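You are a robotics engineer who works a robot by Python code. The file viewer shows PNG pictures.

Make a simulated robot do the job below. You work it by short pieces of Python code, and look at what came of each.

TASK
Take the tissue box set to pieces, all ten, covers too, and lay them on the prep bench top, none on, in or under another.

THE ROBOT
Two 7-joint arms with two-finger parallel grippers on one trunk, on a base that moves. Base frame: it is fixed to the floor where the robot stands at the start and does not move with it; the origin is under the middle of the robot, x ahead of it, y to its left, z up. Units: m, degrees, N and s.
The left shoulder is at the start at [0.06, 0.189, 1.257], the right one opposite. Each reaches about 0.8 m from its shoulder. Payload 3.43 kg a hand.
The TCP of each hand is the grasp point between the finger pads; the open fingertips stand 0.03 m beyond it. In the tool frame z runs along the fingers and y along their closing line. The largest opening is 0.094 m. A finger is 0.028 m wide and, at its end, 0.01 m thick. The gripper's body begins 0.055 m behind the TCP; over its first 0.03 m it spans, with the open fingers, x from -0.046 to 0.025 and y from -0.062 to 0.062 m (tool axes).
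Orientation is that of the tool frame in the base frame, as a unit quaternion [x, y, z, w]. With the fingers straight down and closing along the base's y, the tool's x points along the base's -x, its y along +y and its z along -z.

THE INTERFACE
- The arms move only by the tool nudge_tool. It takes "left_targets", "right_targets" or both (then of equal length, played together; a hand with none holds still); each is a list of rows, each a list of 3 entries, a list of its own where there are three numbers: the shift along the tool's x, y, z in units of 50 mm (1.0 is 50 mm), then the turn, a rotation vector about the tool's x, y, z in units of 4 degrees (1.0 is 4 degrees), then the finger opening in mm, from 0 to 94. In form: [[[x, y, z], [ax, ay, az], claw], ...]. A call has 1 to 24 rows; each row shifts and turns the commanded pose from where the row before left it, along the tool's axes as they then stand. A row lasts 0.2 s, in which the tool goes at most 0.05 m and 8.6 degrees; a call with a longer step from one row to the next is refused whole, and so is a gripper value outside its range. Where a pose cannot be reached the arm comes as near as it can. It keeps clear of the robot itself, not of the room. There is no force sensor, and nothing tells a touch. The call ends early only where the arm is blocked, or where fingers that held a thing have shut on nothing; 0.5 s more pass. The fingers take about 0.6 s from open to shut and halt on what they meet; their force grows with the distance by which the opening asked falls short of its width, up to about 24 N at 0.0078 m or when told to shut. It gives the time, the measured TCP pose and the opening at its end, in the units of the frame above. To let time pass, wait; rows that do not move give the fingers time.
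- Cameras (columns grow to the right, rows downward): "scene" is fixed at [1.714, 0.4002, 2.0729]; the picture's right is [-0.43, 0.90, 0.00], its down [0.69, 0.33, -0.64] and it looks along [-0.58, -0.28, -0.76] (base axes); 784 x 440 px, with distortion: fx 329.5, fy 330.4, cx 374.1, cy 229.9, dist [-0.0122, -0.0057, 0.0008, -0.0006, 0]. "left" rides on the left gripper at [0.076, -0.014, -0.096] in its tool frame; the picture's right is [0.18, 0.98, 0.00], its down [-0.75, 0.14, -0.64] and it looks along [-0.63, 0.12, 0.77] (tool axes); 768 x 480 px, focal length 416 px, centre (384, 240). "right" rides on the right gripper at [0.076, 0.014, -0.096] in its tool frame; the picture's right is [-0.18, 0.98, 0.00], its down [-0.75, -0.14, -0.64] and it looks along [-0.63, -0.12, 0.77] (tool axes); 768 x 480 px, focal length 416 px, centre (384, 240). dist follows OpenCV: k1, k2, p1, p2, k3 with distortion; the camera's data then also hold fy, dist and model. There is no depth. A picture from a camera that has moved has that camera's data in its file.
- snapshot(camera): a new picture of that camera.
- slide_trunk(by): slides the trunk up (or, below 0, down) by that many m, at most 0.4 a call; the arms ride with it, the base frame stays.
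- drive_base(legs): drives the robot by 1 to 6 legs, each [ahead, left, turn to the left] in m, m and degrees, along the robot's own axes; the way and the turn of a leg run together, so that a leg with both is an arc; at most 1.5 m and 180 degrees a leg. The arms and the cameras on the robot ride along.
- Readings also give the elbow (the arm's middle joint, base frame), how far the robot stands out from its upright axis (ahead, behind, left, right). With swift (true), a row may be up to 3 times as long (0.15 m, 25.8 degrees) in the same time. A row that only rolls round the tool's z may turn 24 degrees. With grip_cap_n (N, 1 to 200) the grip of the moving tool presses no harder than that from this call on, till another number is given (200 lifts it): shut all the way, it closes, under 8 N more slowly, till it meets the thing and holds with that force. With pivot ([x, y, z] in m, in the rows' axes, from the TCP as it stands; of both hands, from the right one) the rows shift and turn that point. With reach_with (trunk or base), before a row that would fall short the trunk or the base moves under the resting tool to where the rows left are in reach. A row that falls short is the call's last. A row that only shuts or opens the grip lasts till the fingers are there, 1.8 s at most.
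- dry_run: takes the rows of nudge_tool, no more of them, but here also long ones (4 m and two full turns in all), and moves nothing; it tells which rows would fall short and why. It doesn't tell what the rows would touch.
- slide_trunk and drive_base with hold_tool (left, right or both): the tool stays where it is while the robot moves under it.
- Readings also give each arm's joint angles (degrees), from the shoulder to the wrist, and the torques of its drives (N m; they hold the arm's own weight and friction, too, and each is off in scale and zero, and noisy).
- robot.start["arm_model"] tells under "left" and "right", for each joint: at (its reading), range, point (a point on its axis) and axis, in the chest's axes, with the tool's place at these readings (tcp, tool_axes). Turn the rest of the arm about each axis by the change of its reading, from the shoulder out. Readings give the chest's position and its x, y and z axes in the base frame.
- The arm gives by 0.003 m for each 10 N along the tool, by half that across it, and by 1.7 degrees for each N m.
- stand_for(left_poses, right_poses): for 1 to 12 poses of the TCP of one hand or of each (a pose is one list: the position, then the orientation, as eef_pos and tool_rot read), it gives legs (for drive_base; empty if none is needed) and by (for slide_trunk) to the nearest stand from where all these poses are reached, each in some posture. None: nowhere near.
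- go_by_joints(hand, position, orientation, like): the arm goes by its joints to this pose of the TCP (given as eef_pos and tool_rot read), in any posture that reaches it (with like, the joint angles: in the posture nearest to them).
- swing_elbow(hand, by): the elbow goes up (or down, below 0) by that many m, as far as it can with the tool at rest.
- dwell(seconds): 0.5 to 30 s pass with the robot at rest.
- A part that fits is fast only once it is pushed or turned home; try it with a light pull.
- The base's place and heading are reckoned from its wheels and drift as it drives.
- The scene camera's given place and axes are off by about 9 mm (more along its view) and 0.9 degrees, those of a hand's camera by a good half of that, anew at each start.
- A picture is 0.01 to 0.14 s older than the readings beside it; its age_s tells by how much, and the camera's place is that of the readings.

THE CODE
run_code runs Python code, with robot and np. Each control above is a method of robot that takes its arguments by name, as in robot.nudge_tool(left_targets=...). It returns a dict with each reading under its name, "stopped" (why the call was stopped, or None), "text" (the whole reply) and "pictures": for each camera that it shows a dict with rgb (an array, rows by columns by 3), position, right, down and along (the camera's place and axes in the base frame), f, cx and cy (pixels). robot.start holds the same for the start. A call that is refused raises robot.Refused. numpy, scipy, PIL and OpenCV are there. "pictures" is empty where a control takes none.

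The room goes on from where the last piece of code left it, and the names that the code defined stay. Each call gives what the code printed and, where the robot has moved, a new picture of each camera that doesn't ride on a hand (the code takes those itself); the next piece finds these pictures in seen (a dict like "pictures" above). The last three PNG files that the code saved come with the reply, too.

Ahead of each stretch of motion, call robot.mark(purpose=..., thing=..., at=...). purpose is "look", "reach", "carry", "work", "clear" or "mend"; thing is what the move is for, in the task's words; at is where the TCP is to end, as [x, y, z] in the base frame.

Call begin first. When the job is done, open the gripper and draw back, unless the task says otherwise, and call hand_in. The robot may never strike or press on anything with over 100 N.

Request:
begin()

```text
The code runs in /workdir/runs/start0.
time: 0.0
left_eef_pos: [0.2998, 0.2976, 1.2233]
left_tool_rot: [0.0, 1.0, 0.0, 0.0]
left_finger_gap: 0.0938
left_joint angles: [24.6, 1.1, -3.1, 131.8, 0.0, 50.1, -24.6]
left_joint torques: [-0.19, -4.33, -4.88, -6.01, 0.03, 0.06, 0.02]
left_elbow: [0.0915, 0.2003, 1.5743]
right_eef_pos: [0.3173, -0.2657, 1.229]
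right_tool_rot: [0.0, 1.0, 0.0, 0.0]
right_finger_gap: 0.0941
right_joint angles: [16.6, -5.7, 10.2, 122.9, 0.0, 52.6, -16.6]
right_joint torques: [1.27, -7.06, -6.39, -5.21, 0.02, 0.04, 0.04]
right_elbow: [0.089, -0.1968, 1.5732]
trunk travel left (down, up): [-0.829, 0.161]
robot x, y, heading: [-0.002, -0.0031, 0.2]
stands out: [0.366, 0.23, 0.36, 0.327]
chest position: [0.0006, 0.0002, 1.256]
chest axes: [[1.0, 0.0, -0.0005], [0.0, 1.0, -0.0001], [0.0005, 0.0001, 1.0]]
at 0 s; pictures: scene
```

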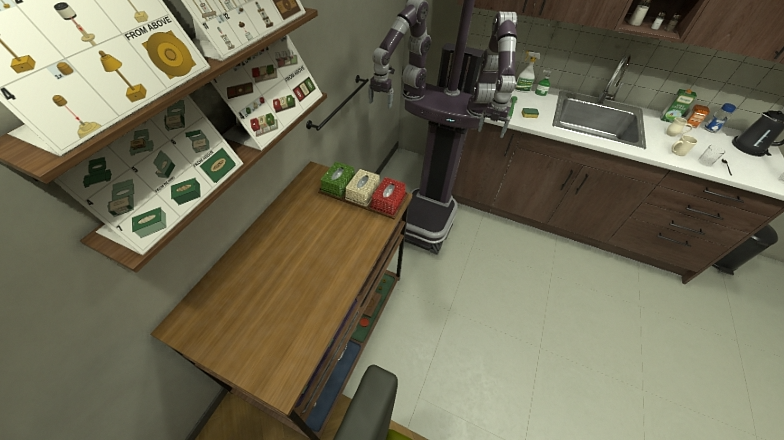

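```python
from PIL import Image
import cv2
print(robot.start.keys())
p=robot.start['pictures']['scene']
print({k:v for k,v in p.items() if k!='rgb'})
def save(img,name,box=None,s=1):
    im=Image.fromarray(img)
    if box: im=im.crop(box)
    if s!=1: im=im.resize((int(im.width*s),int(im.height*s)),Image.BICUBIC)
    im.save(name)
save(p['rgb'],'a.png',(295,140,435,240),8)
L=robot.snapshot(camera='left'); R=robot.snapshot(camera='right')
save(L['pictures']['left']['rgb'],'l.png'); save(R['pictures']['right']['rgb'],'r.png')
print(robot.start['arm_model'])
print(L['text'])
```

```text
dict_keys(['stopped', 'text', 'time', 'left_eef_pos', 'left_tool_rot', 'left_finger_gap', 'left_joint angles', 'left_joint torques', 'left_elbow', 'right_eef_pos', 'right_tool_rot', 'right_finger_gap', 'right_joint angles', 'right_joint torques', 'right_elbow', 'trunk travel left (down, up)', 'robot x, y, heading', 'stands out', 'chest position', 'chest axes', 'pictures', 'arm_model'])
{'position': array([1.714 , 0.4002, 2.0729]), 'right': array([-0.4333,  0.9012,  0.    ]), 'down': array([ 0.6889,  0.3313, -0.6447]), 'along': array([-0.581 , -0.2794, -0.7644]), 'f': 329.5, 'cx': 374.1, 'cy': 229.9, 'fy': 330.4, 'dist': array([-0.0122, -0.0057,  0.0008, -0.0006,  0.    ]), 'model': 'radial', 'age_s': 0.089}
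{'left': {'at': [24.56, 1.08, -3.07, 131.84, 0.0, 50.15, -24.56], 'range': [[-129.0, 129.0], [-18.0, 155.0], [-26.0, 95.0], [2.0, 147.0], [-164.0, 164.0], [-115.0, 55.0], [-172.0, 172.0]], 'point': [[0.0594, 0.1887, -0.0996], [0.0593, 0.1887, 0.0004], [0.062, 0.19, 0.1592], [0.0884, 0.2021, 0.3191], [0.1691, 0.2389, 0.2903], [0.2976, 0.2976, 0.1725], [0.2976, 0.2976, 0.1025]], 'axis': [[-0.0005, -0.0001, 1.0], [-0.4156, 0.9095, -0.0002], [-0.4156, 0.9095, -0.0002], [-0.4156, 0.9095, -0.0002], [-0.6987, -0.3192, 0.6403], [-0.4156, 0.9096, -0.0001], [-0.0007, -0.0002, 1.0]], 'slides': [False, False, False, False, False, False, False], 'tcp': [0.2977, 0.2977, -0.0325], 'tool_axes': [[-1.0, 0.0, -0.0007], [0.0, 1.0, 0.0002], [0.0007, 0.0002, -1.0]]}, 'right': {'at': [16.65, -5.67, 10.16, 122.94, -0.01, 52.57, -16.65], 'range': [[-129.0, 129.0], [-18.0, 155.0], [-26.0, 95.0], [2.0, 147.0], [-164.0, 164.0], [-115.0, 55.0], [-172.0, 172.0]], 'point': [[0.0594, -0.1889, -0.0996], [0.0593, -0.1889, 0.0004], [0.0442, -0.1844, 0.1584], [0.0892, -0.1979, 0.314], [0.1752, -0.2236, 0.289], [0.3152, -0.2655, 0.1772], [0.3153, -0.2655, 0.1072]], 'axis': [[0.0005, 0.0001, -1.0], [0.2865, 0.9581, 0.0002], [0.2865, 0.9581, 0.0002], [0.2865, 0.9581, 0.0002], [0.7611, -0.2274, -0.6074], [0.2864, 0.9581, 0.0001], [0.0004, 0.0, -1.0]], 'slides': [False, False, False, False, False, False, False], 'tcp': [0.3153, -0.2655, -0.0278], 'tool_axes': [[-1.0, -0.0001, -0.0004], [-0.0001, 1.0, 0.0], [0.0004, 0.0, -1.0]]}}
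taken
at 0 s; pictures: a.png, l.png, r.png
```

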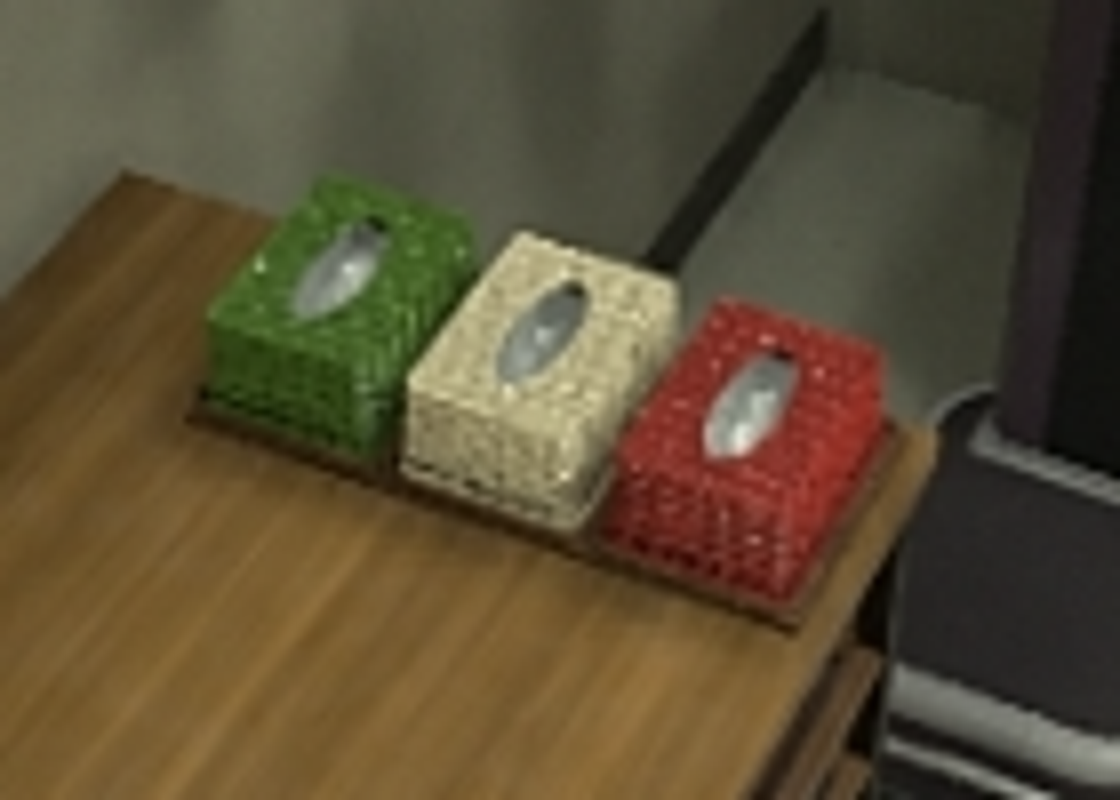

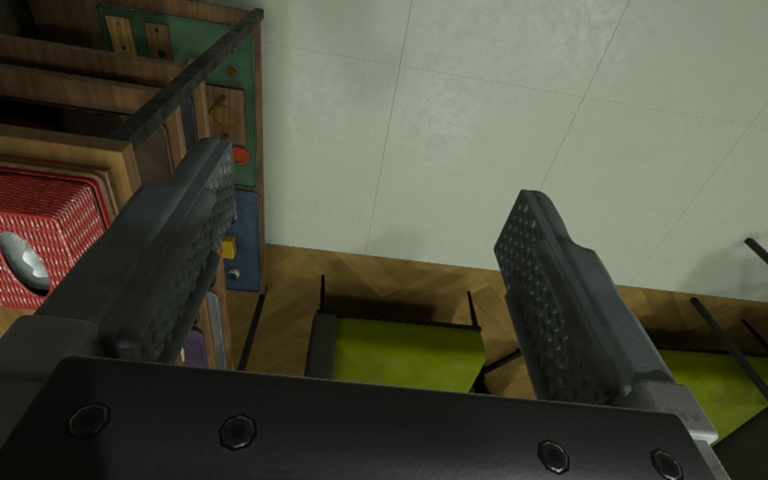

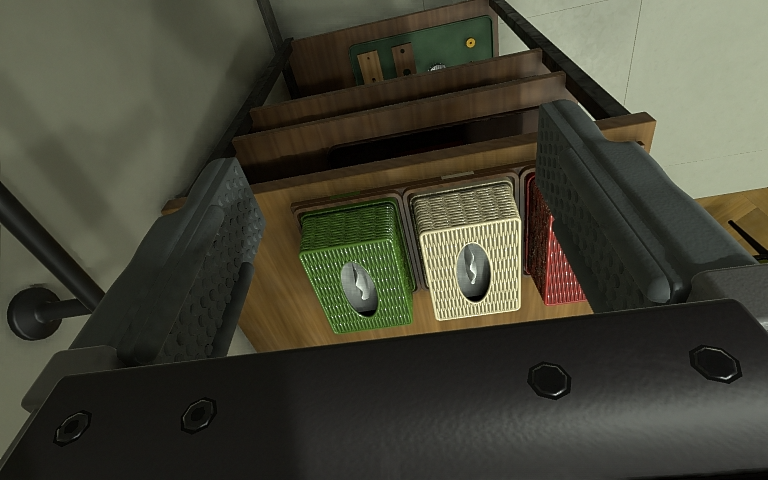

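```python
save(p['rgb'],'a.png',(205,30,335,155),8)
save(p['rgb'],'b.png',(50,90,250,260),5)
save(R['pictures']['right']['rgb'],'r.png',(270,150,610,350),4)
print({k:v for k,v in R['pictures']['right'].items() if k!='rgb'})
```

```text
{'position': array([ 0.2396, -0.2509,  1.3251]), 'right': array([ 0.1831,  0.9831, -0.0023]), 'down': array([ 0.7542, -0.139 ,  0.6417]), 'along': array([ 0.6305, -0.1193, -0.7669]), 'f': 415.6, 'cx': 384.0, 'cy': 240.0, 'age_s': 0.021}
at 0 s; pictures: a.png, b.png, r.png
```

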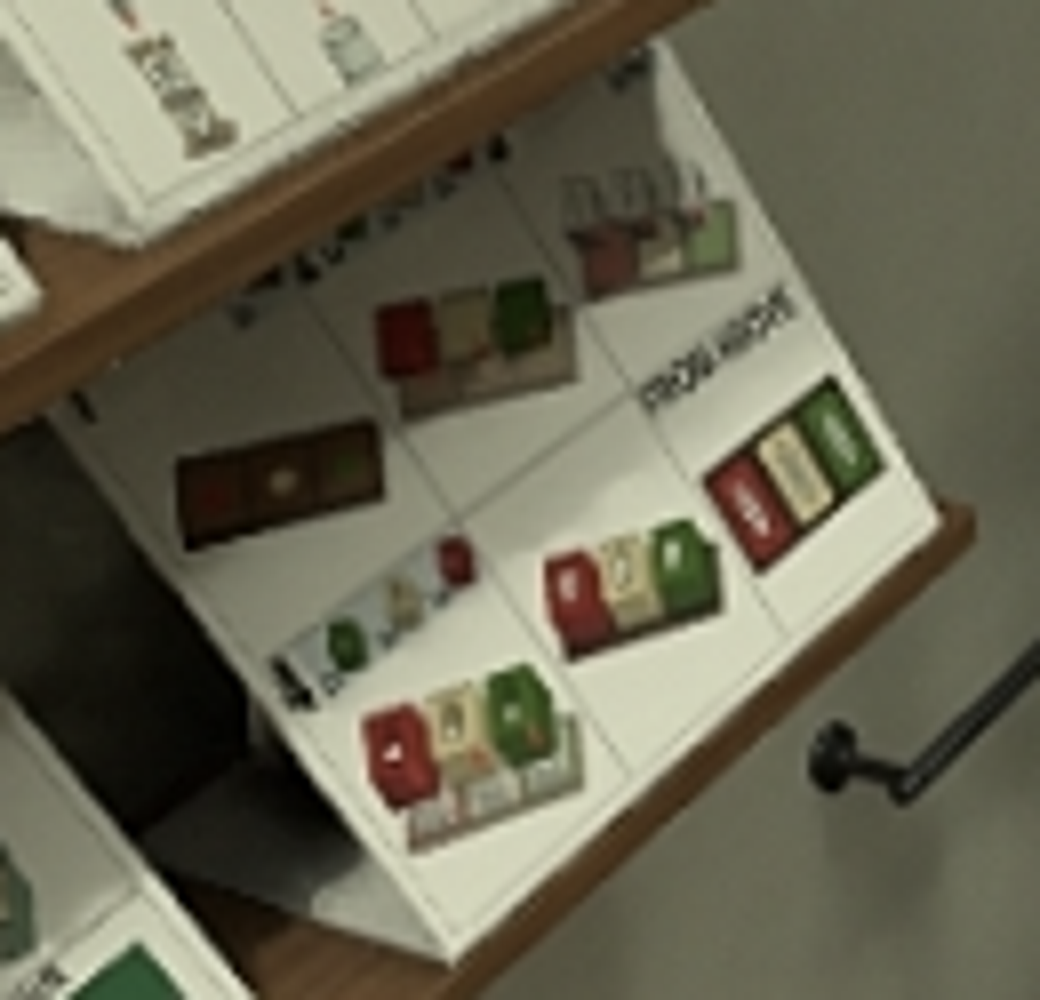

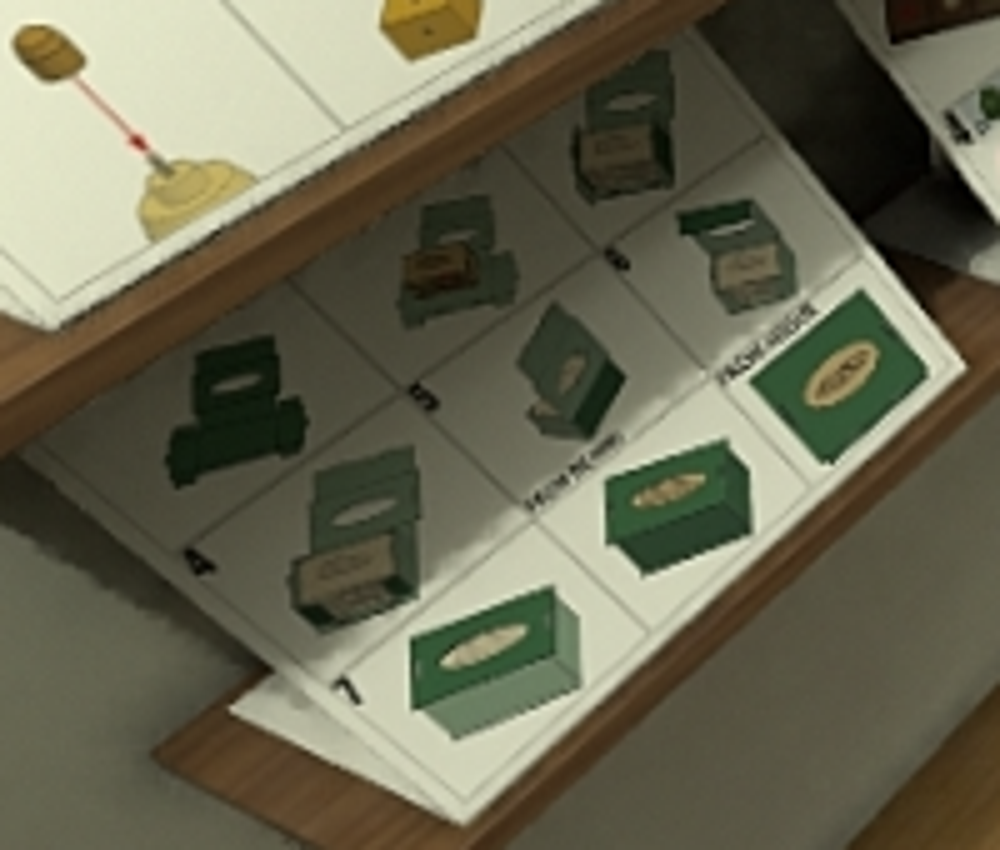

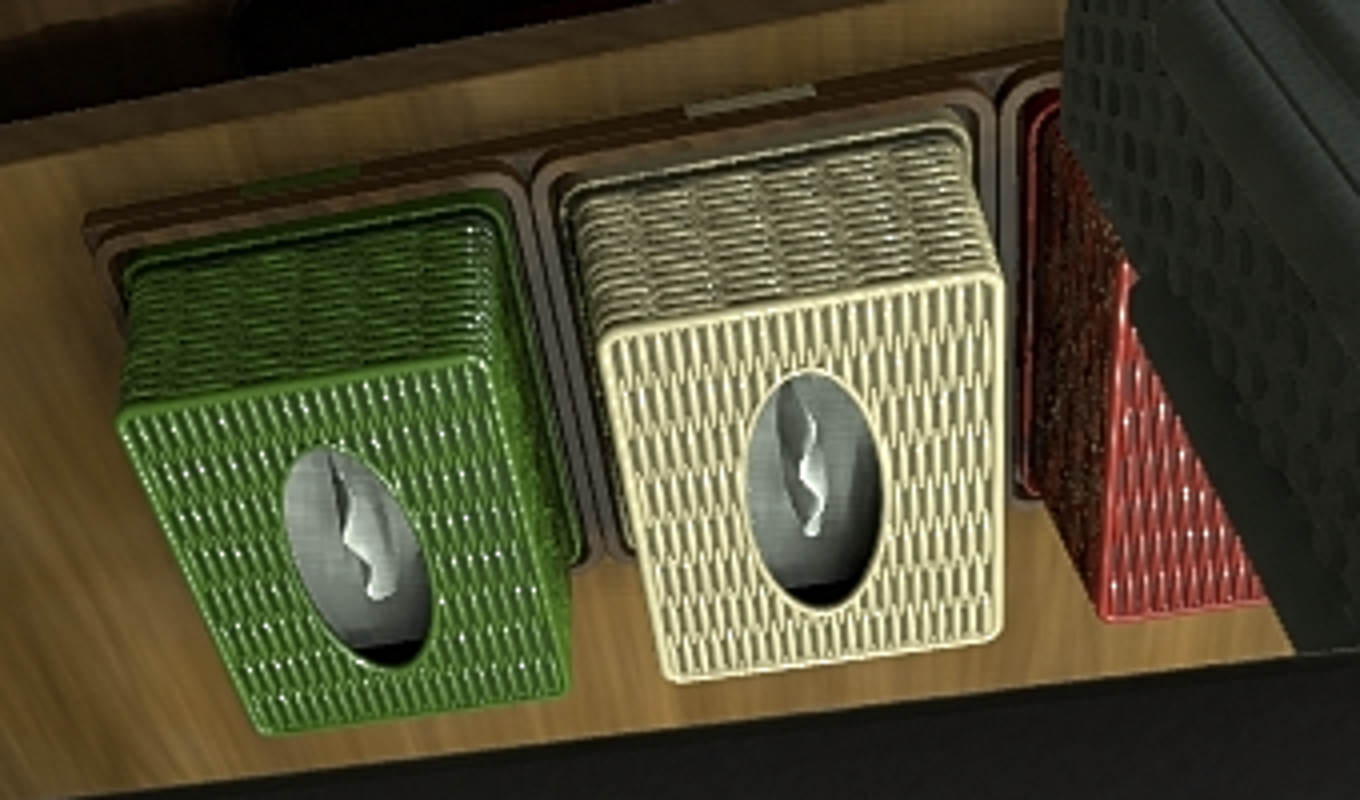

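```python
from scipy.spatial.transform import Rotation as Rot
from scipy.optimize import least_squares
def ray(c,u,v):
    f=c['f']; fy=c.get('fy',f)
    if 'dist' in c:
        K=np.array([[f,0,c['cx']],[0,fy,c['cy']],[0,0,1.]])
        x,y=cv2.undistortPoints(np.array([[[u,v]]],float),K,np.array(c['dist']))[0,0]
    else: x,y=(u-c['cx'])/f,(v-c['cy'])/fy
    d=np.array(c['along'])+x*np.array(c['right'])+y*np.array(c['down'])
    return np.array(c['position']),d/np.linalg.norm(d)
def onz(c,u,v,z):
    o,d=ray(c,u,v); return o+d*(z-o[2])/d[2]
def proj(c,P):
    P=np.atleast_2d(np.array(P,float))-c['position']
    X=np.stack([P@c['right'],P@c['down'],P@c['along']],1)
    f=c['f']; fy=c.get('fy',f)
    K=np.array([[f,0,c['cx']],[0,fy,c['cy']],[0,0,1.]])
    return cv2.projectPoints(X,np.zeros(3),np.zeros(3),K,np.array(c.get('dist',np.zeros(5)),float))[0][:,0]
def tri(*obs):
    A=np.zeros((3,3));b=np.zeros(3);rs=[]
    for c,u,v in obs:
        o,d=ray(c,u,v);M=np.eye(3)-np.outer(d,d);A+=M;b+=M@o;rs.append((o,M))
    X=np.linalg.solve(A,b)
    return X.round(4),[round(float(np.linalg.norm(M@(X-o))),4) for o,M in rs]
S0=p;R0=R['pictures']['right'];L0=L['pictures']['left']
sc=lambda x,y:(S0,295+x/8-.5,140+y/8-.5)
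rc=lambda x,y:(R0,270+x/4-.5,150+y/4-.5)
pairs={'g_near_r':((325,172),(118,412)),'g_near_l':((478,213),(490,352)),'g_far_l':((355,368),(570,697)),'g_far_r':((205,320),(258,740)),
'c_near_r':((522,228),(598,330)),'c_near_l':((680,277),(1003,262)),'c_far_l':((570,432),(1000,642)),'c_far_r':((405,378),(665,686)),
'r_near_r':((722,295),(1122,245)),'r_far_r':((617,448),(1100,620)),'tray_near_r':((325,245),(85,215))}
for k,(a,b) in pairs.items(): print(k,tri(sc(*a),rc(*b)))
print('bench near left',tri(sc(935,430),(R0,655,119),(L0,131,142)))
print('bench near right',tri(sc(125,172),(R0,162,212)))
save(L0['rgb'],'l.png',(0,110,200,330),4)
```

```text
g_near_r (array([ 0.5317, -0.4021,  0.9685]), [0.0034, 0.0034])
g_near_l (array([ 0.5272, -0.2916,  0.9696]), [0.0054, 0.0054])
g_far_l (array([ 0.6869, -0.2926,  0.9639]), [0.0044, 0.0044])
g_far_r (array([ 0.6884, -0.4013,  0.9647]), [0.0055, 0.0055])
c_near_r (array([ 0.5264, -0.2606,  0.9674]), [0.0062, 0.0062])
c_near_l (array([ 0.525 , -0.1493,  0.9644]), [0.0077, 0.0077])
c_far_l (array([ 0.6828, -0.1479,  0.9647]), [0.0066, 0.0066])
c_far_r (array([ 0.6837, -0.2596,  0.9661]), [0.0051, 0.0051])
r_near_r (array([ 0.5272, -0.118 ,  0.9621]), [0.0071, 0.0071])
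r_far_r (array([ 0.681 , -0.1161,  0.9624]), [0.0057, 0.0057])
tray_near_r (array([ 0.5154, -0.4206,  0.888 ]), [0.004, 0.004])
bench near left (array([0.495 , 0.0265, 0.8697]), [0.0064, 0.0081, 0.0062])
bench near right (array([ 0.5016, -0.5936,  0.8831]), [0.0034, 0.0034])
at 0 s; pictures: l.png
```

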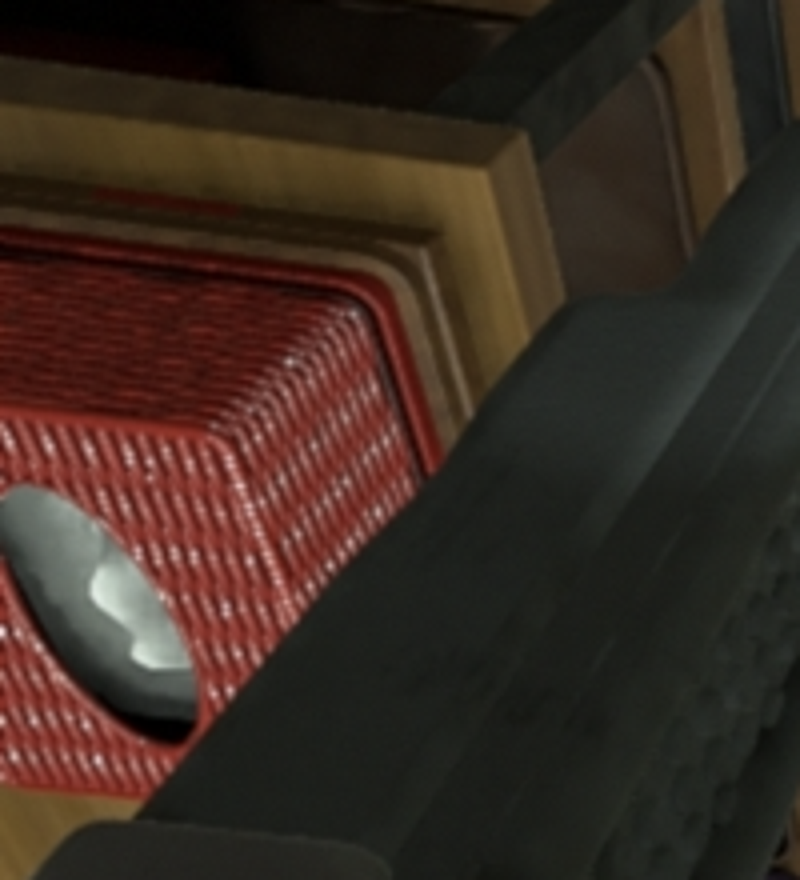

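```python
for n,(u,v) in {'near_r':(310,161),'near_l':(411.5,193.5),'far_l':(288,415),'far_r':(152,334)}.items(): print(n,onz(S0,u,v,0.875).round(3))
print('chair top', [onz(S0,u,v,z).round(3) for u,v in [(372,365),(397,377)] for z in (0.8,0.9)])
for z in (1.3,1.4,1.5): print('shelf',z,[onz(S0,u,v,z).round(3) for u,v in [(327,94),(136,269),(80,240)]])
save(p['rgb'],'a.png',(360,0,540,300),4)
def ortho(c,z,x0,x1,y0,y1,res=0.0005):
    xs=np.arange(x1,x0,-res);ys=np.arange(y1,y0,-res)
    X,Y=np.meshgrid(xs,ys,indexing='ij');P=np.stack([X.ravel(),Y.ravel(),np.full(X.size,z)],1)-c['position']
    a=P@c['along'];x=P@c['right']/a;y=P@c['down']/a
    if 'dist' in c:
        k1,k2,p1,p2,k3=c['dist'];r2=x*x+y*y;k=1+k1*r2+k2*r2*r2
        x,y=x*k+2*p1*x*y+p2*(r2+2*x*x),y*k+p1*(r2+2*y*y)+2*p2*x*y
    u=(x*c['f']+c['cx']).reshape(X.shape).astype('f4');v=(y*c.get('fy',c['f'])+c['cy']).reshape(X.shape).astype('f4')
    u[(a<=0).reshape(X.shape)]=-10
    return cv2.remap(c['rgb'],u,v,cv2.INTER_CUBIC)
def grid(im,x0,x1,y0,y1,res,st=0.02):
    im=im.copy();ov=im.copy()
    for x in np.arange(np.ceil(x0/st)*st,x1,st):
        r=int(round((x1-x)/res));cv2.line(ov,(0,r),(im.shape[1],r),(0,255,255),1)
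    for y in np.arange(np.ceil(y0/st)*st,y1,st):
        r=int(round((y1-y)/res));cv2.line(ov,(r,0),(r,im.shape[0]),(0,255,255),1)
    im=cv2.addWeighted(im,.75,ov,.25,0)
    for x in np.arange(np.ceil(x0/st)*st,x1,st): cv2.putText(im,'%.2f'%x,(0,int((x1-x)/res)-2),0,.4,(255,255,0),1)
    for y in np.arange(np.ceil(y0/st)*st,y1,st): cv2.putText(im,('%.2f'%y).replace('0.','.'),(int((y1-y)/res)-14,12),0,.35,(255,255,0),1)
    return im
def og(c,z,x0,x1,y0,y1,name,res=0.0004,st=0.02):
    save(grid(ortho(c,z,x0,x1,y0,y1,res),x0,x1,y0,y1,res,st),name)
og(R0,0.965,0.48,0.72,-0.44,0.03,'b.png')
og(L0,0.965,0.48,0.72,-0.44,0.03,'c.png')
```

```text
near_r [ 0.496 -0.597  0.875]
near_l [0.494 0.031 0.875]
far_l [1.629 0.05  0.875]
far_r [ 1.629 -0.572  0.875]
chair top [array([1.347, 0.215, 0.8  ]), array([1.376, 0.23 , 0.9  ]), array([1.346, 0.317, 0.8  ]), array([1.375, 0.324, 0.9  ])]
shelf 1.3 [array([ 0.468, -0.445,  1.3  ]), array([ 1.545, -0.423,  1.3  ]), array([ 1.548, -0.668,  1.3  ])]
shelf 1.4 [array([ 0.629, -0.336,  1.4  ]), array([ 1.567, -0.317,  1.4  ]), array([ 1.569, -0.53 ,  1.4  ])]
shelf 1.5 [array([ 0.791, -0.227,  1.5  ]), array([ 1.589, -0.21 ,  1.5  ]), array([ 1.591, -0.392,  1.5  ])]
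at 0 s; pictures: a.png, b.png, c.png
```

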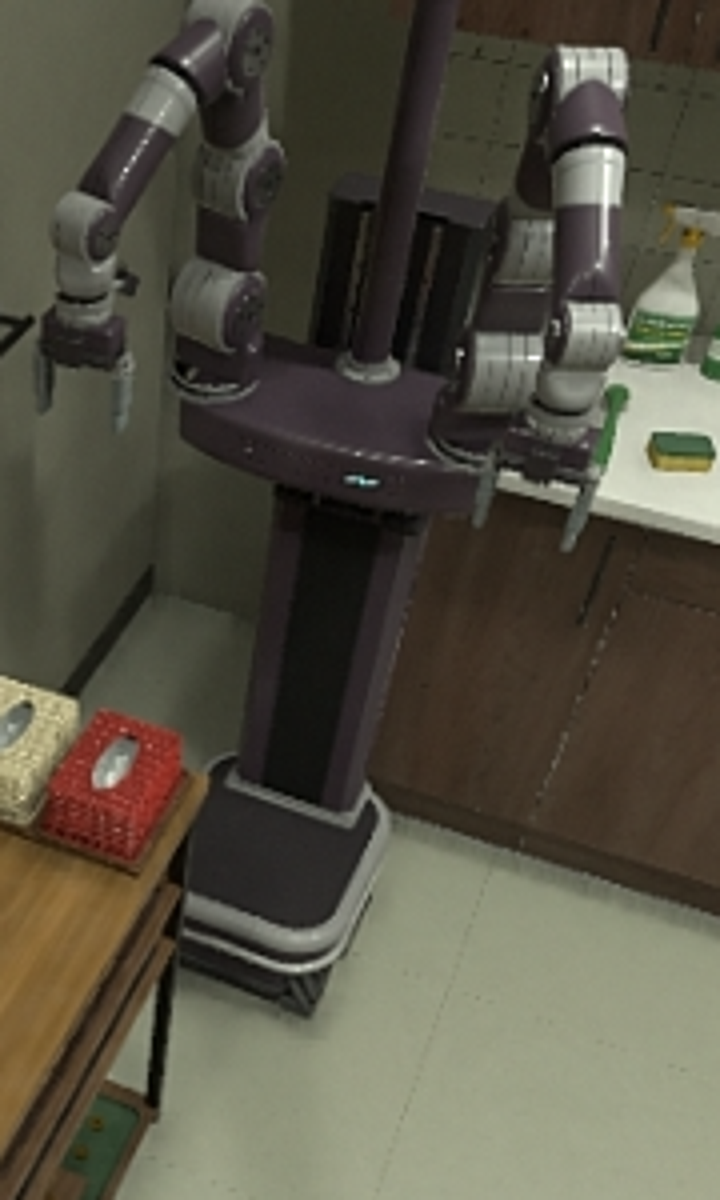

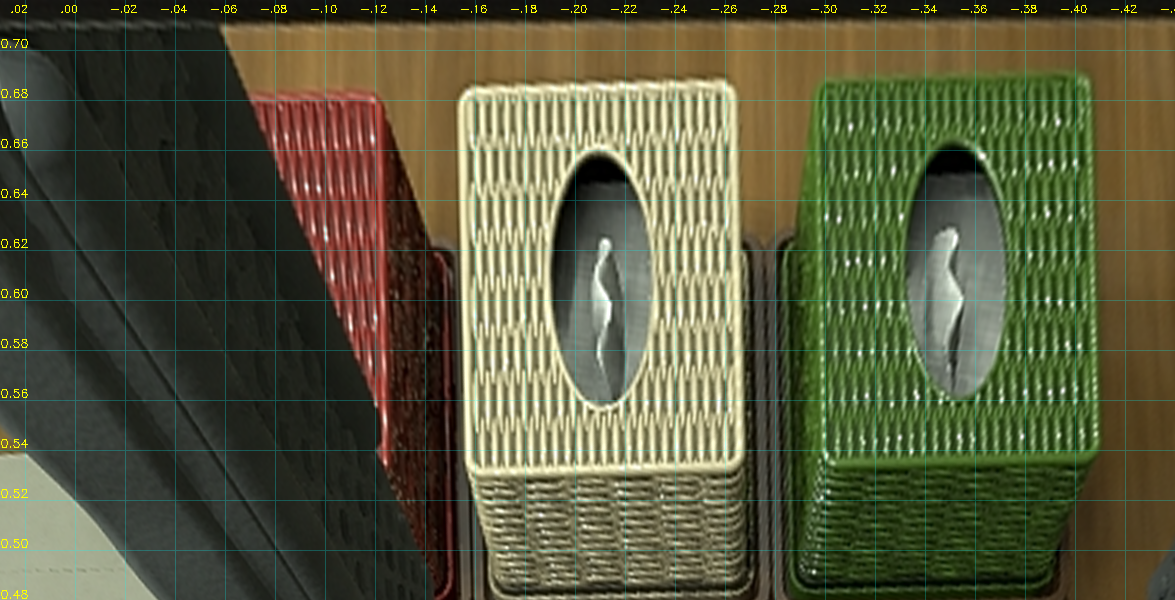

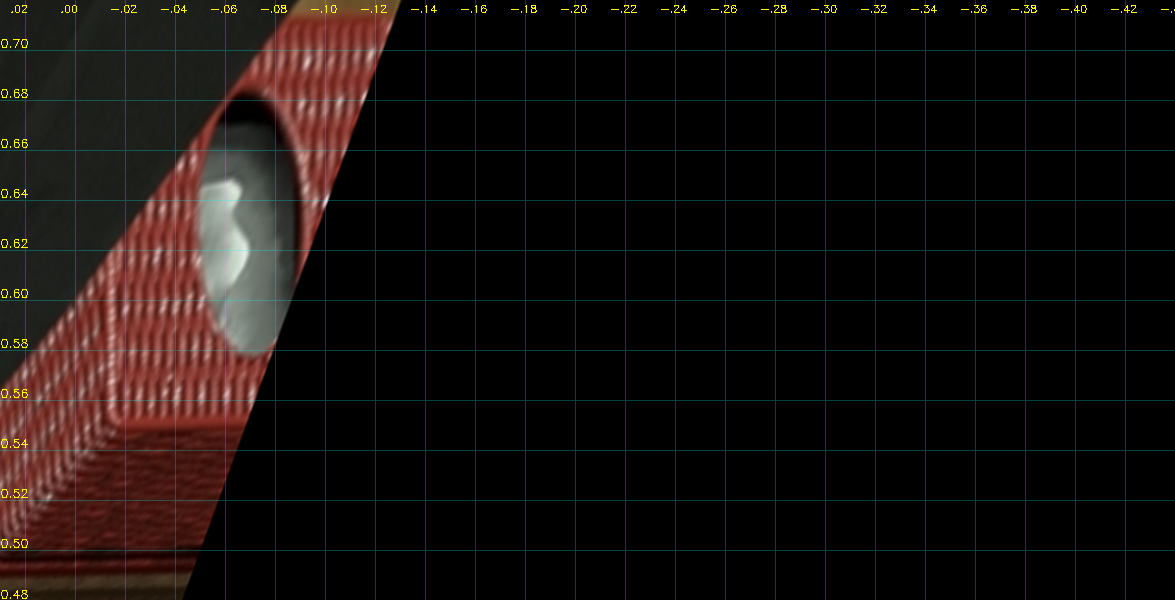

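```python
print('leg feet L',onz(L0,262,12,0).round(3),onz(L0,266,293,0).round(3))
print('chair feet',onz(L0,323,276,0).round(3),onz(L0,470,292,0).round(3))
print('leg foot S',onz(S0,399,279,0).round(3))
print('skirting',onz(S0,398,148,0).round(3),onz(S0,380,173,0).round(3),onz(S0,226,395,0).round(3),onz(S0,198,438,0).round(3))
for z in (0.15,0.2,0.25,0.3):
    print(z,[onz(S0,360+u/4,v/4,z)[:2].round(3) for u,v in [(388,835),(335,945),(300,968),(190,935),(205,772)]])
print('counter',onz(S0,460,203,0).round(3),onz(S0,683,283,0).round(3))
qd=[1,0,0,0]
poses=[[0.605,-0.068,0.93]+qd,[0.61,-0.35,0.93]+qd,[1.15,-0.28,0.97]+qd,[0.81,-0.1,0.91]+qd,[1.15,-0.03,0.97]+qd]
print(robot.stand_for(right_poses=poses)['text'])
save(S0['rgb'],'a.png',(270,170,480,440),4)
```

```text
leg feet L [ 0.543 -0.01   0.   ] [1.724 0.007 0.   ]
chair feet [1.564 0.257 0.   ] [1.543 0.934 0.   ]
leg foot S [0.482 0.01  0.   ]
skirting [-0.973 -0.616  0.   ] [-0.531 -0.616  0.   ] [ 1.639 -0.591  0.   ] [ 1.873 -0.579  0.   ]
0.15 [array([-0.239,  0.204]), array([0.082, 0.196]), array([0.162, 0.155]), array([ 0.177, -0.059]), array([-0.249, -0.196])]
0.2 [array([-0.188,  0.21 ]), array([0.124, 0.202]), array([0.203, 0.161]), array([ 0.217, -0.047]), array([-0.198, -0.181])]
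0.25 [array([-0.137,  0.215]), array([0.166, 0.207]), array([0.243, 0.168]), array([ 0.257, -0.035]), array([-0.147, -0.165])]
0.3 [array([-0.087,  0.22 ]), array([0.209, 0.212]), array([0.283, 0.174]), array([ 0.297, -0.023]), array([-0.096, -0.15 ])]
counter [-0.471  0.193  0.   ] [-0.39   1.914  0.   ]
legs: [[0.825, 0.3, 0.0], [0.0, 0.0, -15.0]]
by: -0.1
at 0 s; pictures: scene, a.png
```

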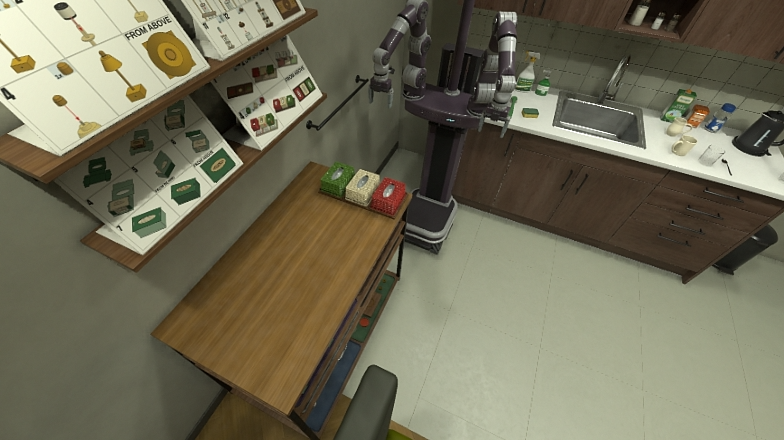

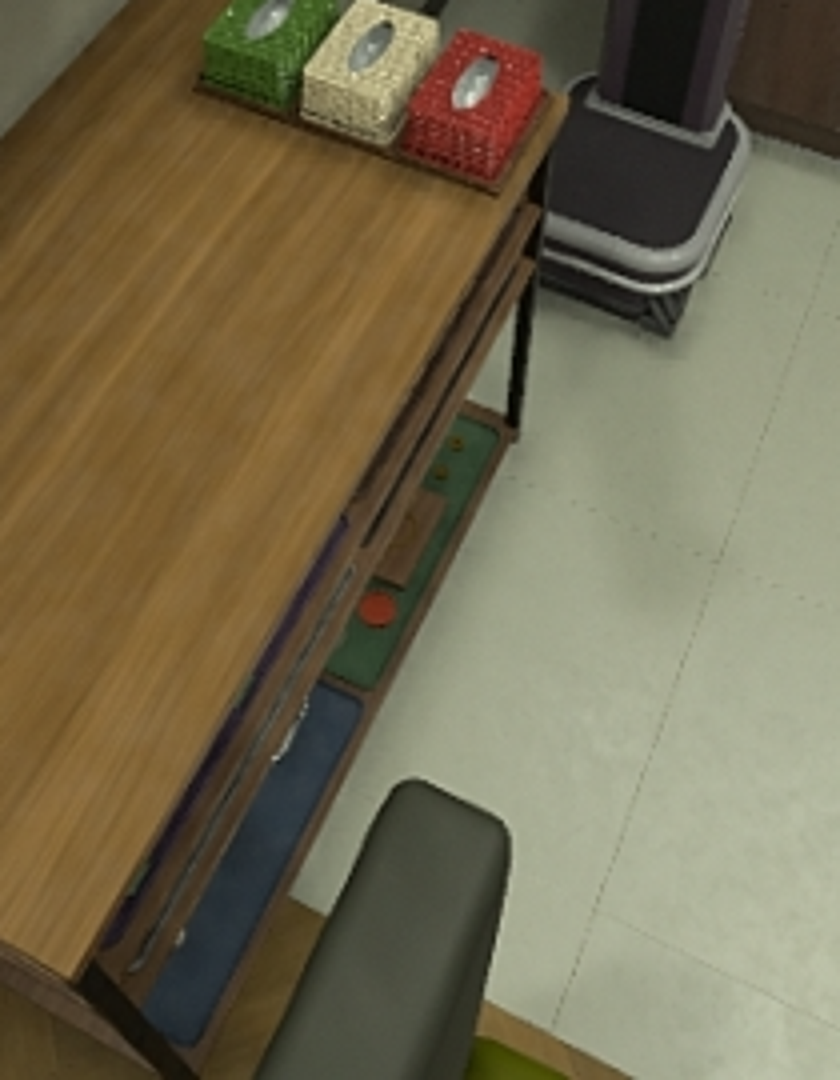

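```python
AM=robot.start['arm_model']['right']
def fk(q,am=AM):
    Rm=np.eye(3);t=np.zeros(3);pts=[]
    for i in range(7):
        a=np.array(am['axis'][i]);pt=np.array(am['point'][i])
        pts.append(Rm@pt+t)
        Ri=Rot.from_rotvec(a*np.radians(q[i]-am['at'][i])).as_matrix()
        t=t+Rm@(pt-Ri@pt);Rm=Rm@Ri
    return Rm@np.array(am['tcp'])+t,Rm@np.array(am['tool_axes']).T,np.array(pts)
def Rz(d): return Rot.from_euler('z',d,degrees=True).as_matrix()
def ik(P,Rw,base,h,q0=(90,50,10,80,0,40,60)):
    B=Rz(base[2]);o=np.array([base[0],base[1],h])
    Pl=B.T@(np.array(P)-o);Rl=B.T@Rw
    lo,hi=np.array(AM['range']).T
    def f(q):
        t,Rm,_=fk(q);return np.r_[t-Pl,0.2*Rot.from_matrix(Rm@Rl.T).as_rotvec(),1e-6*(q-np.array(q0))]
    s=least_squares(f,q0,bounds=(lo+2,hi-2))
    return s.x.round(0),round(float(np.linalg.norm(s.fun[:6])),4),(fk(s.x)[2]@B.T+o).round(2)
RD=np.diag([1.,-1,-1])
for h in (1.257,1.33):
  print(h)
  for P in [(0.607,-0.03,0.98),(0.607,-0.03,1.08),(0.607,-0.068,0.92),(0.61,-0.315,1.08),(0.61,-0.352,0.92),(0.61,-0.352,1.0),(1.15,-0.27,0.97),(1.15,-0.02,0.97),(0.98,-0.35,0.92),(0.81,-0.13,0.91),(0.81,-0.02,0.91)]:
    q,e,pts=ik(P,RD,(0.81,0.335,-17),h);print(P,q,e,pts[3],pts[5])
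```

```text
1.257
(0.607, -0.03, 0.98) [124.  27.  30. 122.  -1.   1.  41.] 0.0 [ 0.64 -0.01  1.45] [ 0.61 -0.03  1.19]
(0.607, -0.03, 1.08) [124.   5.  31. 123.  -0.  21.  39.] 0.0 [0.71 0.05 1.52] [ 0.61 -0.03  1.29]
(0.607, -0.068, 0.92) [118.  35.  39. 105.  -8.   0.  53.] 0.0 [ 0.63 -0.04  1.4 ] [ 0.61 -0.07  1.13]
(0.61, -0.315, 1.08) [97. 47.  7. 76. -0. 50. 66.] 0.0 [ 0.7  -0.1   1.43] [ 0.61 -0.31  1.29]
(0.61, -0.352, 0.92) [95. 73.  9. 54. -0. 45. 68.] 0.0 [ 0.69 -0.15  1.29] [ 0.61 -0.35  1.13]
(0.61, -0.352, 1.0) [95. 64.  4. 64. -0. 49. 68.] 0.0 [ 0.7  -0.14  1.36] [ 0.61 -0.35  1.21]
(1.15, -0.27, 0.97) [ 33.  65.   9.  58.  -0.  47. 130.] 0.0 [ 1.01 -0.1   1.33] [ 1.15 -0.27  1.18]
(1.15, -0.02, 0.97) [  8.  42.  18. 103.  -0.  17. 155.] 0.0 [1.05 0.03 1.42] [ 1.15 -0.02  1.18]
(0.98, -0.35, 0.92) [ 54.  70.  11.  59.  -0.  41. 109.] 0.0 [ 0.91 -0.16  1.31] [ 0.98 -0.35  1.13]
(0.81, -0.13, 0.91) [ 73.  39.  36. 111.   0.  -6.  89.] 0.0 [ 0.81 -0.13  1.39] [ 0.81 -0.13  1.12]
(0.81, -0.02, 0.91) [ 74.  20.  66. 113.   0. -20.  89.] 0.0 [ 0.81 -0.08  1.38] [ 0.81 -0.02  1.12]
1.33
(0.607, -0.03, 0.98) [124.  31.  50. 102.   0.  -3.  39.] 0.0 [ 0.62 -0.02  1.46] [ 0.61 -0.03  1.19]
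(0.607, -0.03, 1.08) [124.  21.  30. 123.  -0.   6.  39.] 0.0 [0.65 0.01 1.55] [ 0.61 -0.03  1.29]
(0.607, -0.068, 0.92) [118.  55.  30. 102.   0.  -8.  45.] 0.0 [ 0.61 -0.07  1.4 ] [ 0.61 -0.07  1.13]
(0.61, -0.315, 1.08) [97. 55.  7. 75. -0. 42. 66.] 0.0 [ 0.69 -0.13  1.46] [ 0.61 -0.31  1.29]
(0.61, -0.352, 0.92) [95. 89.  2. 45. -0. 44. 68.] 0.0 [ 0.69 -0.16  1.3 ] [ 0.61 -0.35  1.13]
(0.61, -0.352, 1.0) [95. 71. 11. 52. -0. 45. 68.] 0.0 [ 0.69 -0.15  1.37] [ 0.61 -0.35  1.21]
(1.15, -0.27, 0.97) [ 33.  78.   7.  52.  -0.  44. 130.] 0.0 [ 1.01 -0.11  1.35] [ 1.15 -0.27  1.18]
(1.15, -0.02, 0.97) [  8.  53.  21.  95.  -0.  11. 155.] 0.0 [1.07 0.02 1.43] [ 1.15 -0.02  1.18]
(0.98, -0.35, 0.92) [ 54.  84.   6.  51.  -0.  39. 109.] 0.0 [ 0.92 -0.16  1.31] [ 0.98 -0.35  1.13]
(0.81, -0.13, 0.91) [ 73.  58.  30. 105.   0. -13.  90.] 0.0 [ 0.81 -0.16  1.39] [ 0.81 -0.13  1.12]
(0.81, -0.02, 0.91) [ 74.  54.  47. 113.   0. -34.  89.] 0.0 [ 0.81 -0.14  1.36] [ 0.81 -0.02  1.12]
at 0 s; pictures: none, as the robot has not moved
```

```python
def leg(cur,tgt):
    d=Rz(cur[2])[:2,:2].T@(np.array(tgt[:2])-np.array(cur[:2]));th=np.radians(tgt[2]-cur[2])
    if abs(th)>1e-4:
        s,c=np.sin(th)/th,(1-np.cos(th))/th;d=np.linalg.solve([[s,-c],[c,s]],d)
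    return [float(d[0]),float(d[1]),float(np.degrees(th))]
def snap(c='right'): return robot.snapshot(camera=c)['pictures'][c]
robot.mark(purpose='reach',thing='tissue box set',at=[0.61,-0.10,1.06])
st=robot.drive_base(legs=[leg(robot.start['robot x, y, heading'],(0.13,0.345,-17))])
print(st['text'])
R1=snap();save(R1['rgb'],'r.png')
```

```text
time: 2.5
left_eef_pos: [0.5083, 0.5425, 1.2243]
left_tool_rot: [0.15, 0.989, 0.001, 0.0]
left_finger_gap: 0.0938
left_joint angles: [24.6, 1.1, -3.1, 131.8, 0.0, 50.2, -24.6]
left_joint torques: [0.33, -3.92, -4.68, -6.26, -0.01, -0.08, 0.02]
left_elbow: [0.2792, 0.5174, 1.5773]
right_eef_pos: [0.3563, -0.0003, 1.2281]
right_tool_rot: [0.151, 0.989, 0.001, -0.001]
right_finger_gap: 0.0941
right_joint angles: [16.7, -5.6, 10.2, 122.9, -0.1, 52.6, -16.7]
right_joint torques: [0.8, -7.52, -6.56, -4.95, 0.07, 0.08, 0.03]
right_elbow: [0.1628, 0.1333, 1.569]
trunk travel left (down, up): [-0.829, 0.161]
robot x, y, heading: [0.1371, 0.3468, -17.3]
stands out: [0.365, 0.236, 0.358, 0.33]
chest position: [0.133, 0.3465, 1.2582]
chest axes: [[0.955, -0.2966, -0.0001], [0.2966, 0.955, 0.0015], [-0.0003, -0.0014, 1.0]]
at 3 s; pictures: scene, r.png
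```

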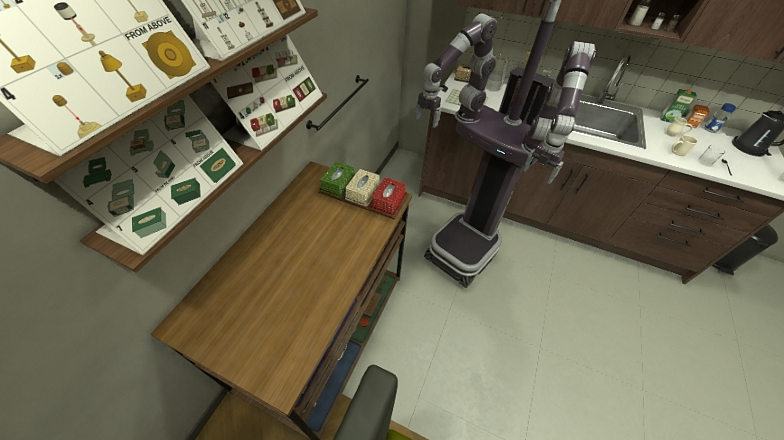

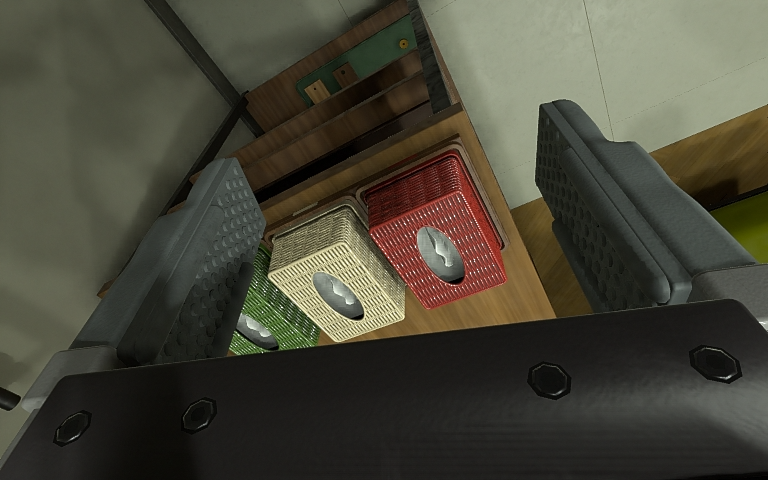

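```python
og(R1,0.965,0.48,0.72,-0.44,0.03,'b.png')
save(R1['rgb'],'r.png',(250,100,530,350),4)
print(tri((R0,655,120),(R1,463,109)), onz(R1,463,109,0.875),onz(R1,555,316,0.875))
```

```text
(array([0.5012, 0.0258, 0.8555]), [0.0004, 0.0004]) [0.49182727 0.02620245 0.875     ] [0.89752391 0.03340487 0.875     ]
at 3 s; pictures: b.png, r.png
```

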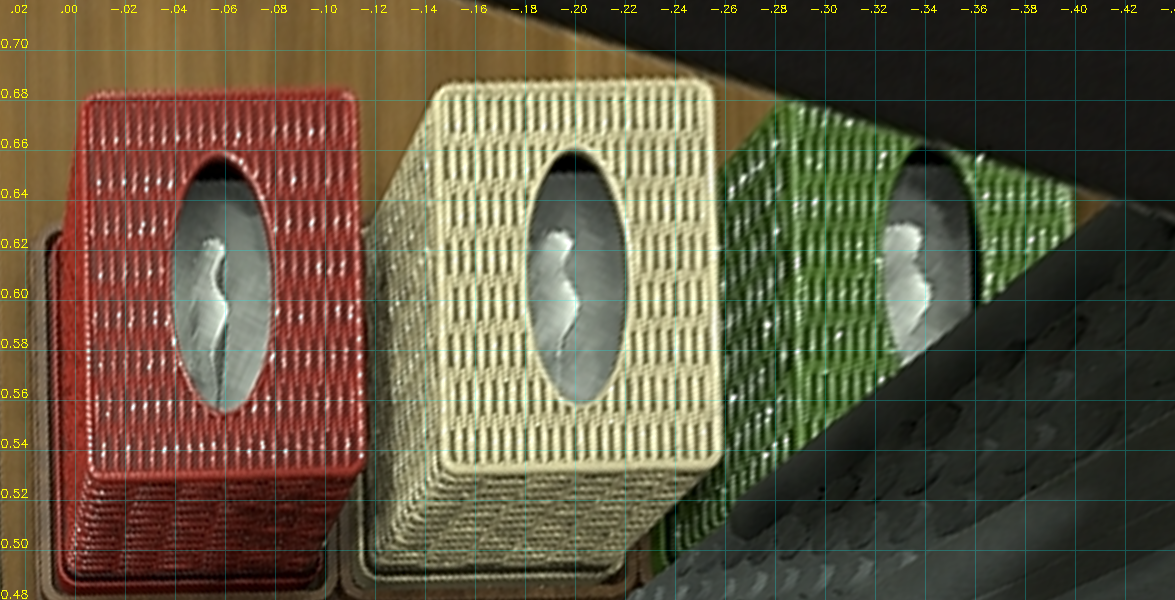

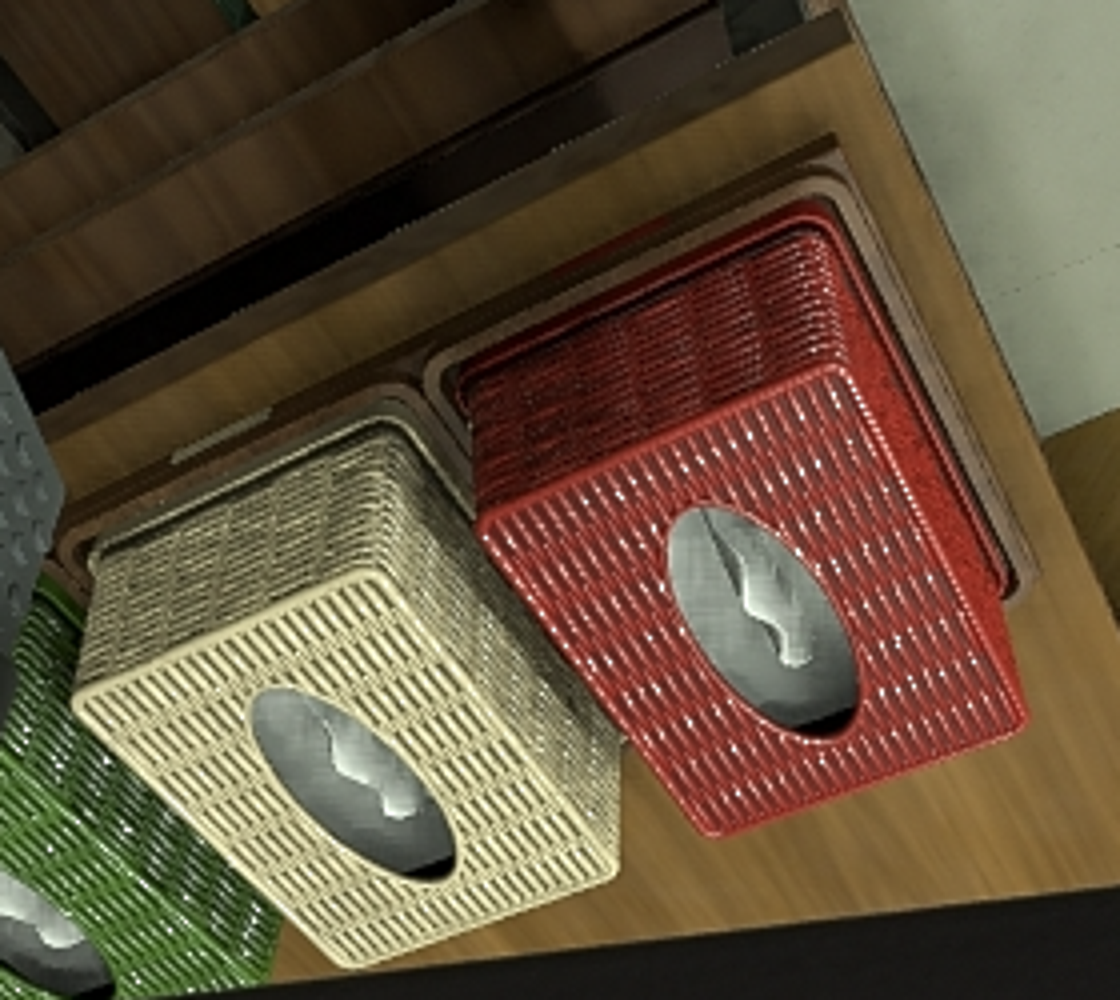

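```python
st=robot.drive_base(legs=[leg(st['robot x, y, heading'],(0.815,0.34,-17.3))])
print(st['text'])
R2=snap();save(R2['rgb'],'r.png')
```

```text
time: 6.7
left_eef_pos: [1.2051, 0.5236, 1.2234]
left_tool_rot: [0.157, 0.988, 0.0, -0.001]
left_finger_gap: 0.0938
left_joint angles: [24.6, 1.1, -3.1, 131.8, 0.0, 50.2, -24.6]
left_joint torques: [-0.01, -4.51, -4.94, -5.95, 0.02, 0.06, 0.02]
left_elbow: [0.9753, 0.4982, 1.5793]
right_eef_pos: [1.0479, -0.0176, 1.2281]
right_tool_rot: [0.156, 0.988, 0.001, 0.0]
right_finger_gap: 0.0941
right_joint angles: [16.7, -5.6, 10.2, 122.9, 0.0, 52.6, -16.7]
right_joint torques: [1.34, -7.19, -6.57, -5.04, -0.01, 0.1, 0.05]
right_elbow: [0.8549, 0.1151, 1.5719]
trunk travel left (down, up): [-0.829, 0.161]
robot x, y, heading: [0.8286, 0.3308, -17.8]
stands out: [0.367, 0.261, 0.36, 0.328]
chest position: [0.8289, 0.3328, 1.2564]
chest axes: [[0.951, -0.3091, -0.0011], [0.3091, 0.951, -0.0001], [0.001, -0.0002, 1.0]]
at 7 s; pictures: scene, r.png
```

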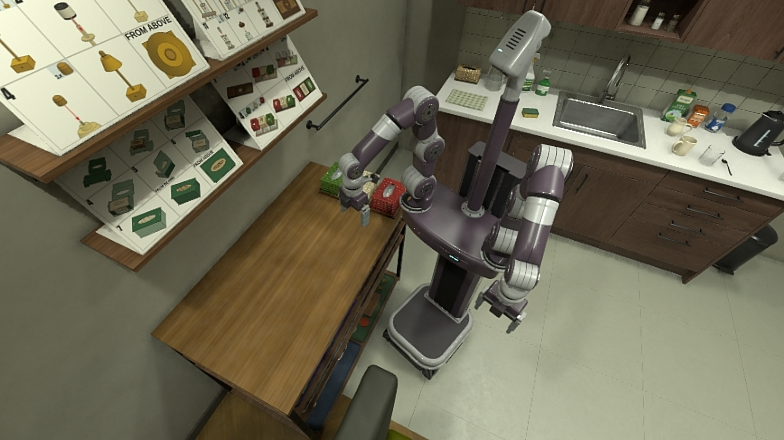

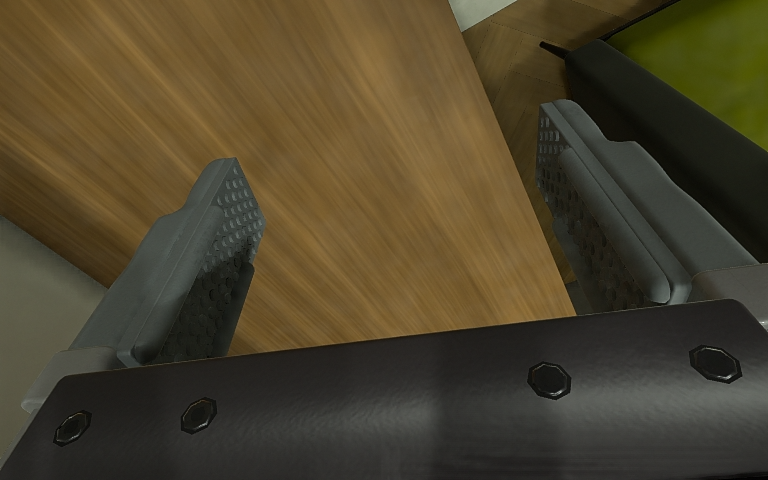

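```python
from scipy.spatial.transform import Slerp
def pose(s): return np.array(s['right_eef_pos']),Rot.from_quat(s['right_tool_rot']).as_matrix()
def plan(wps,v=0.045,w=8.3,blend=0.03,ease=True):
    # wps: (pos, R or None, gap mm or None[, step]); corners are rounded
    P,Rm=pose(st);Ps=[P];Rs=[Rm];Gs=[GAP];Vs=[]
    for wp in wps:
        Ps.append(np.array(wp[0],float));Rs.append(Rs[-1] if wp[1] is None else wp[1]);Gs.append(Gs[-1] if wp[2] is None else wp[2]);Vs.append(wp[3] if len(wp)>3 else v)
    n=len(wps);N=200;s=np.linspace(0,n,n*N+1);Ps=np.array(Ps)
    X=np.stack([np.interp(s,range(n+1),Ps[:,k]) for k in range(3)],1)
    for i in range(1,n):
        la,lb=np.linalg.norm(Ps[i]-Ps[i-1]),np.linalg.norm(Ps[i+1]-Ps[i])
        if min(la,lb)<1e-4: continue
        fa,fb=min(.5,blend/la),min(.5,blend/lb);A=Ps[i]+fa*(Ps[i-1]-Ps[i]);B=Ps[i]+fb*(Ps[i+1]-Ps[i])
        m=(s>=i-fa)&(s<=i+fb);t=np.interp(s[m],[i-fa,i,i+fb],[0,.5,1])[:,None]
        X[m]=(1-t)**2*A+2*t*(1-t)*Ps[i]+t*t*B
    sl=Slerp(range(n+1),Rot.from_matrix(Rs));RR=sl(s)
    dl=np.linalg.norm(np.diff(X,axis=0),axis=1);da=np.degrees((RR[:-1].inv()*RR[1:]).magnitude())
    T=np.r_[0,np.cumsum(np.maximum(dl/np.repeat(Vs,N),da/w)+1e-9)];k=max(1,int(np.ceil(T[-1]-1e-6)))
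    ss=np.interp(np.linspace(0,T[-1],k+1),T,s);rows=[]
    for q in ss[1:]:
        Pn=np.array([np.interp(q,s,X[:,j]) for j in range(3)]);Rn=sl(min(q,n)).as_matrix()
        rows.append([(Rm.T@(Pn-P)/.05).tolist(),(np.degrees(Rot.from_matrix(Rm.T@Rn).as_rotvec())/4).tolist(),float(np.interp(q,range(n+1),Gs))]);P,Rm=Pn,Rn
    return rows
def show():
    P,Rm=pose(st);print('t',st['time'],'pos',P,'rot',np.degrees(Rot.from_matrix(Rm@RD.T).as_rotvec()).round(1),'gap',st['right_finger_gap'],'stopped',st['stopped'],'\n q',st['right_joint angles'],'tq',st['right_joint torques'],'chest z',st['chest position'][2])
def run(rows,**kw):
    global st,GAP
    st=robot.nudge_tool(right_targets=rows,**kw);GAP=rows[-1][2];show();return st
def go(wps,v=0.045,blend=0.03,**kw): return run(plan(wps,v=v,blend=blend),**kw)
def grip(g,**kw): return run([[[0,0,0],[0,0,0],g]],**kw)
GAP=94
Y=lambda d:Rz(d)@RD
rows=plan([((0.90,-0.13,1.17),Y(80),94),((0.72,-0.13,1.10),Y(1.2),94)],blend=0.1)
print(len(rows));d=robot.dry_run(right_targets=rows);print(d['text'])
```

```text
20
every row is in reach
at 7 s; pictures: scene
```

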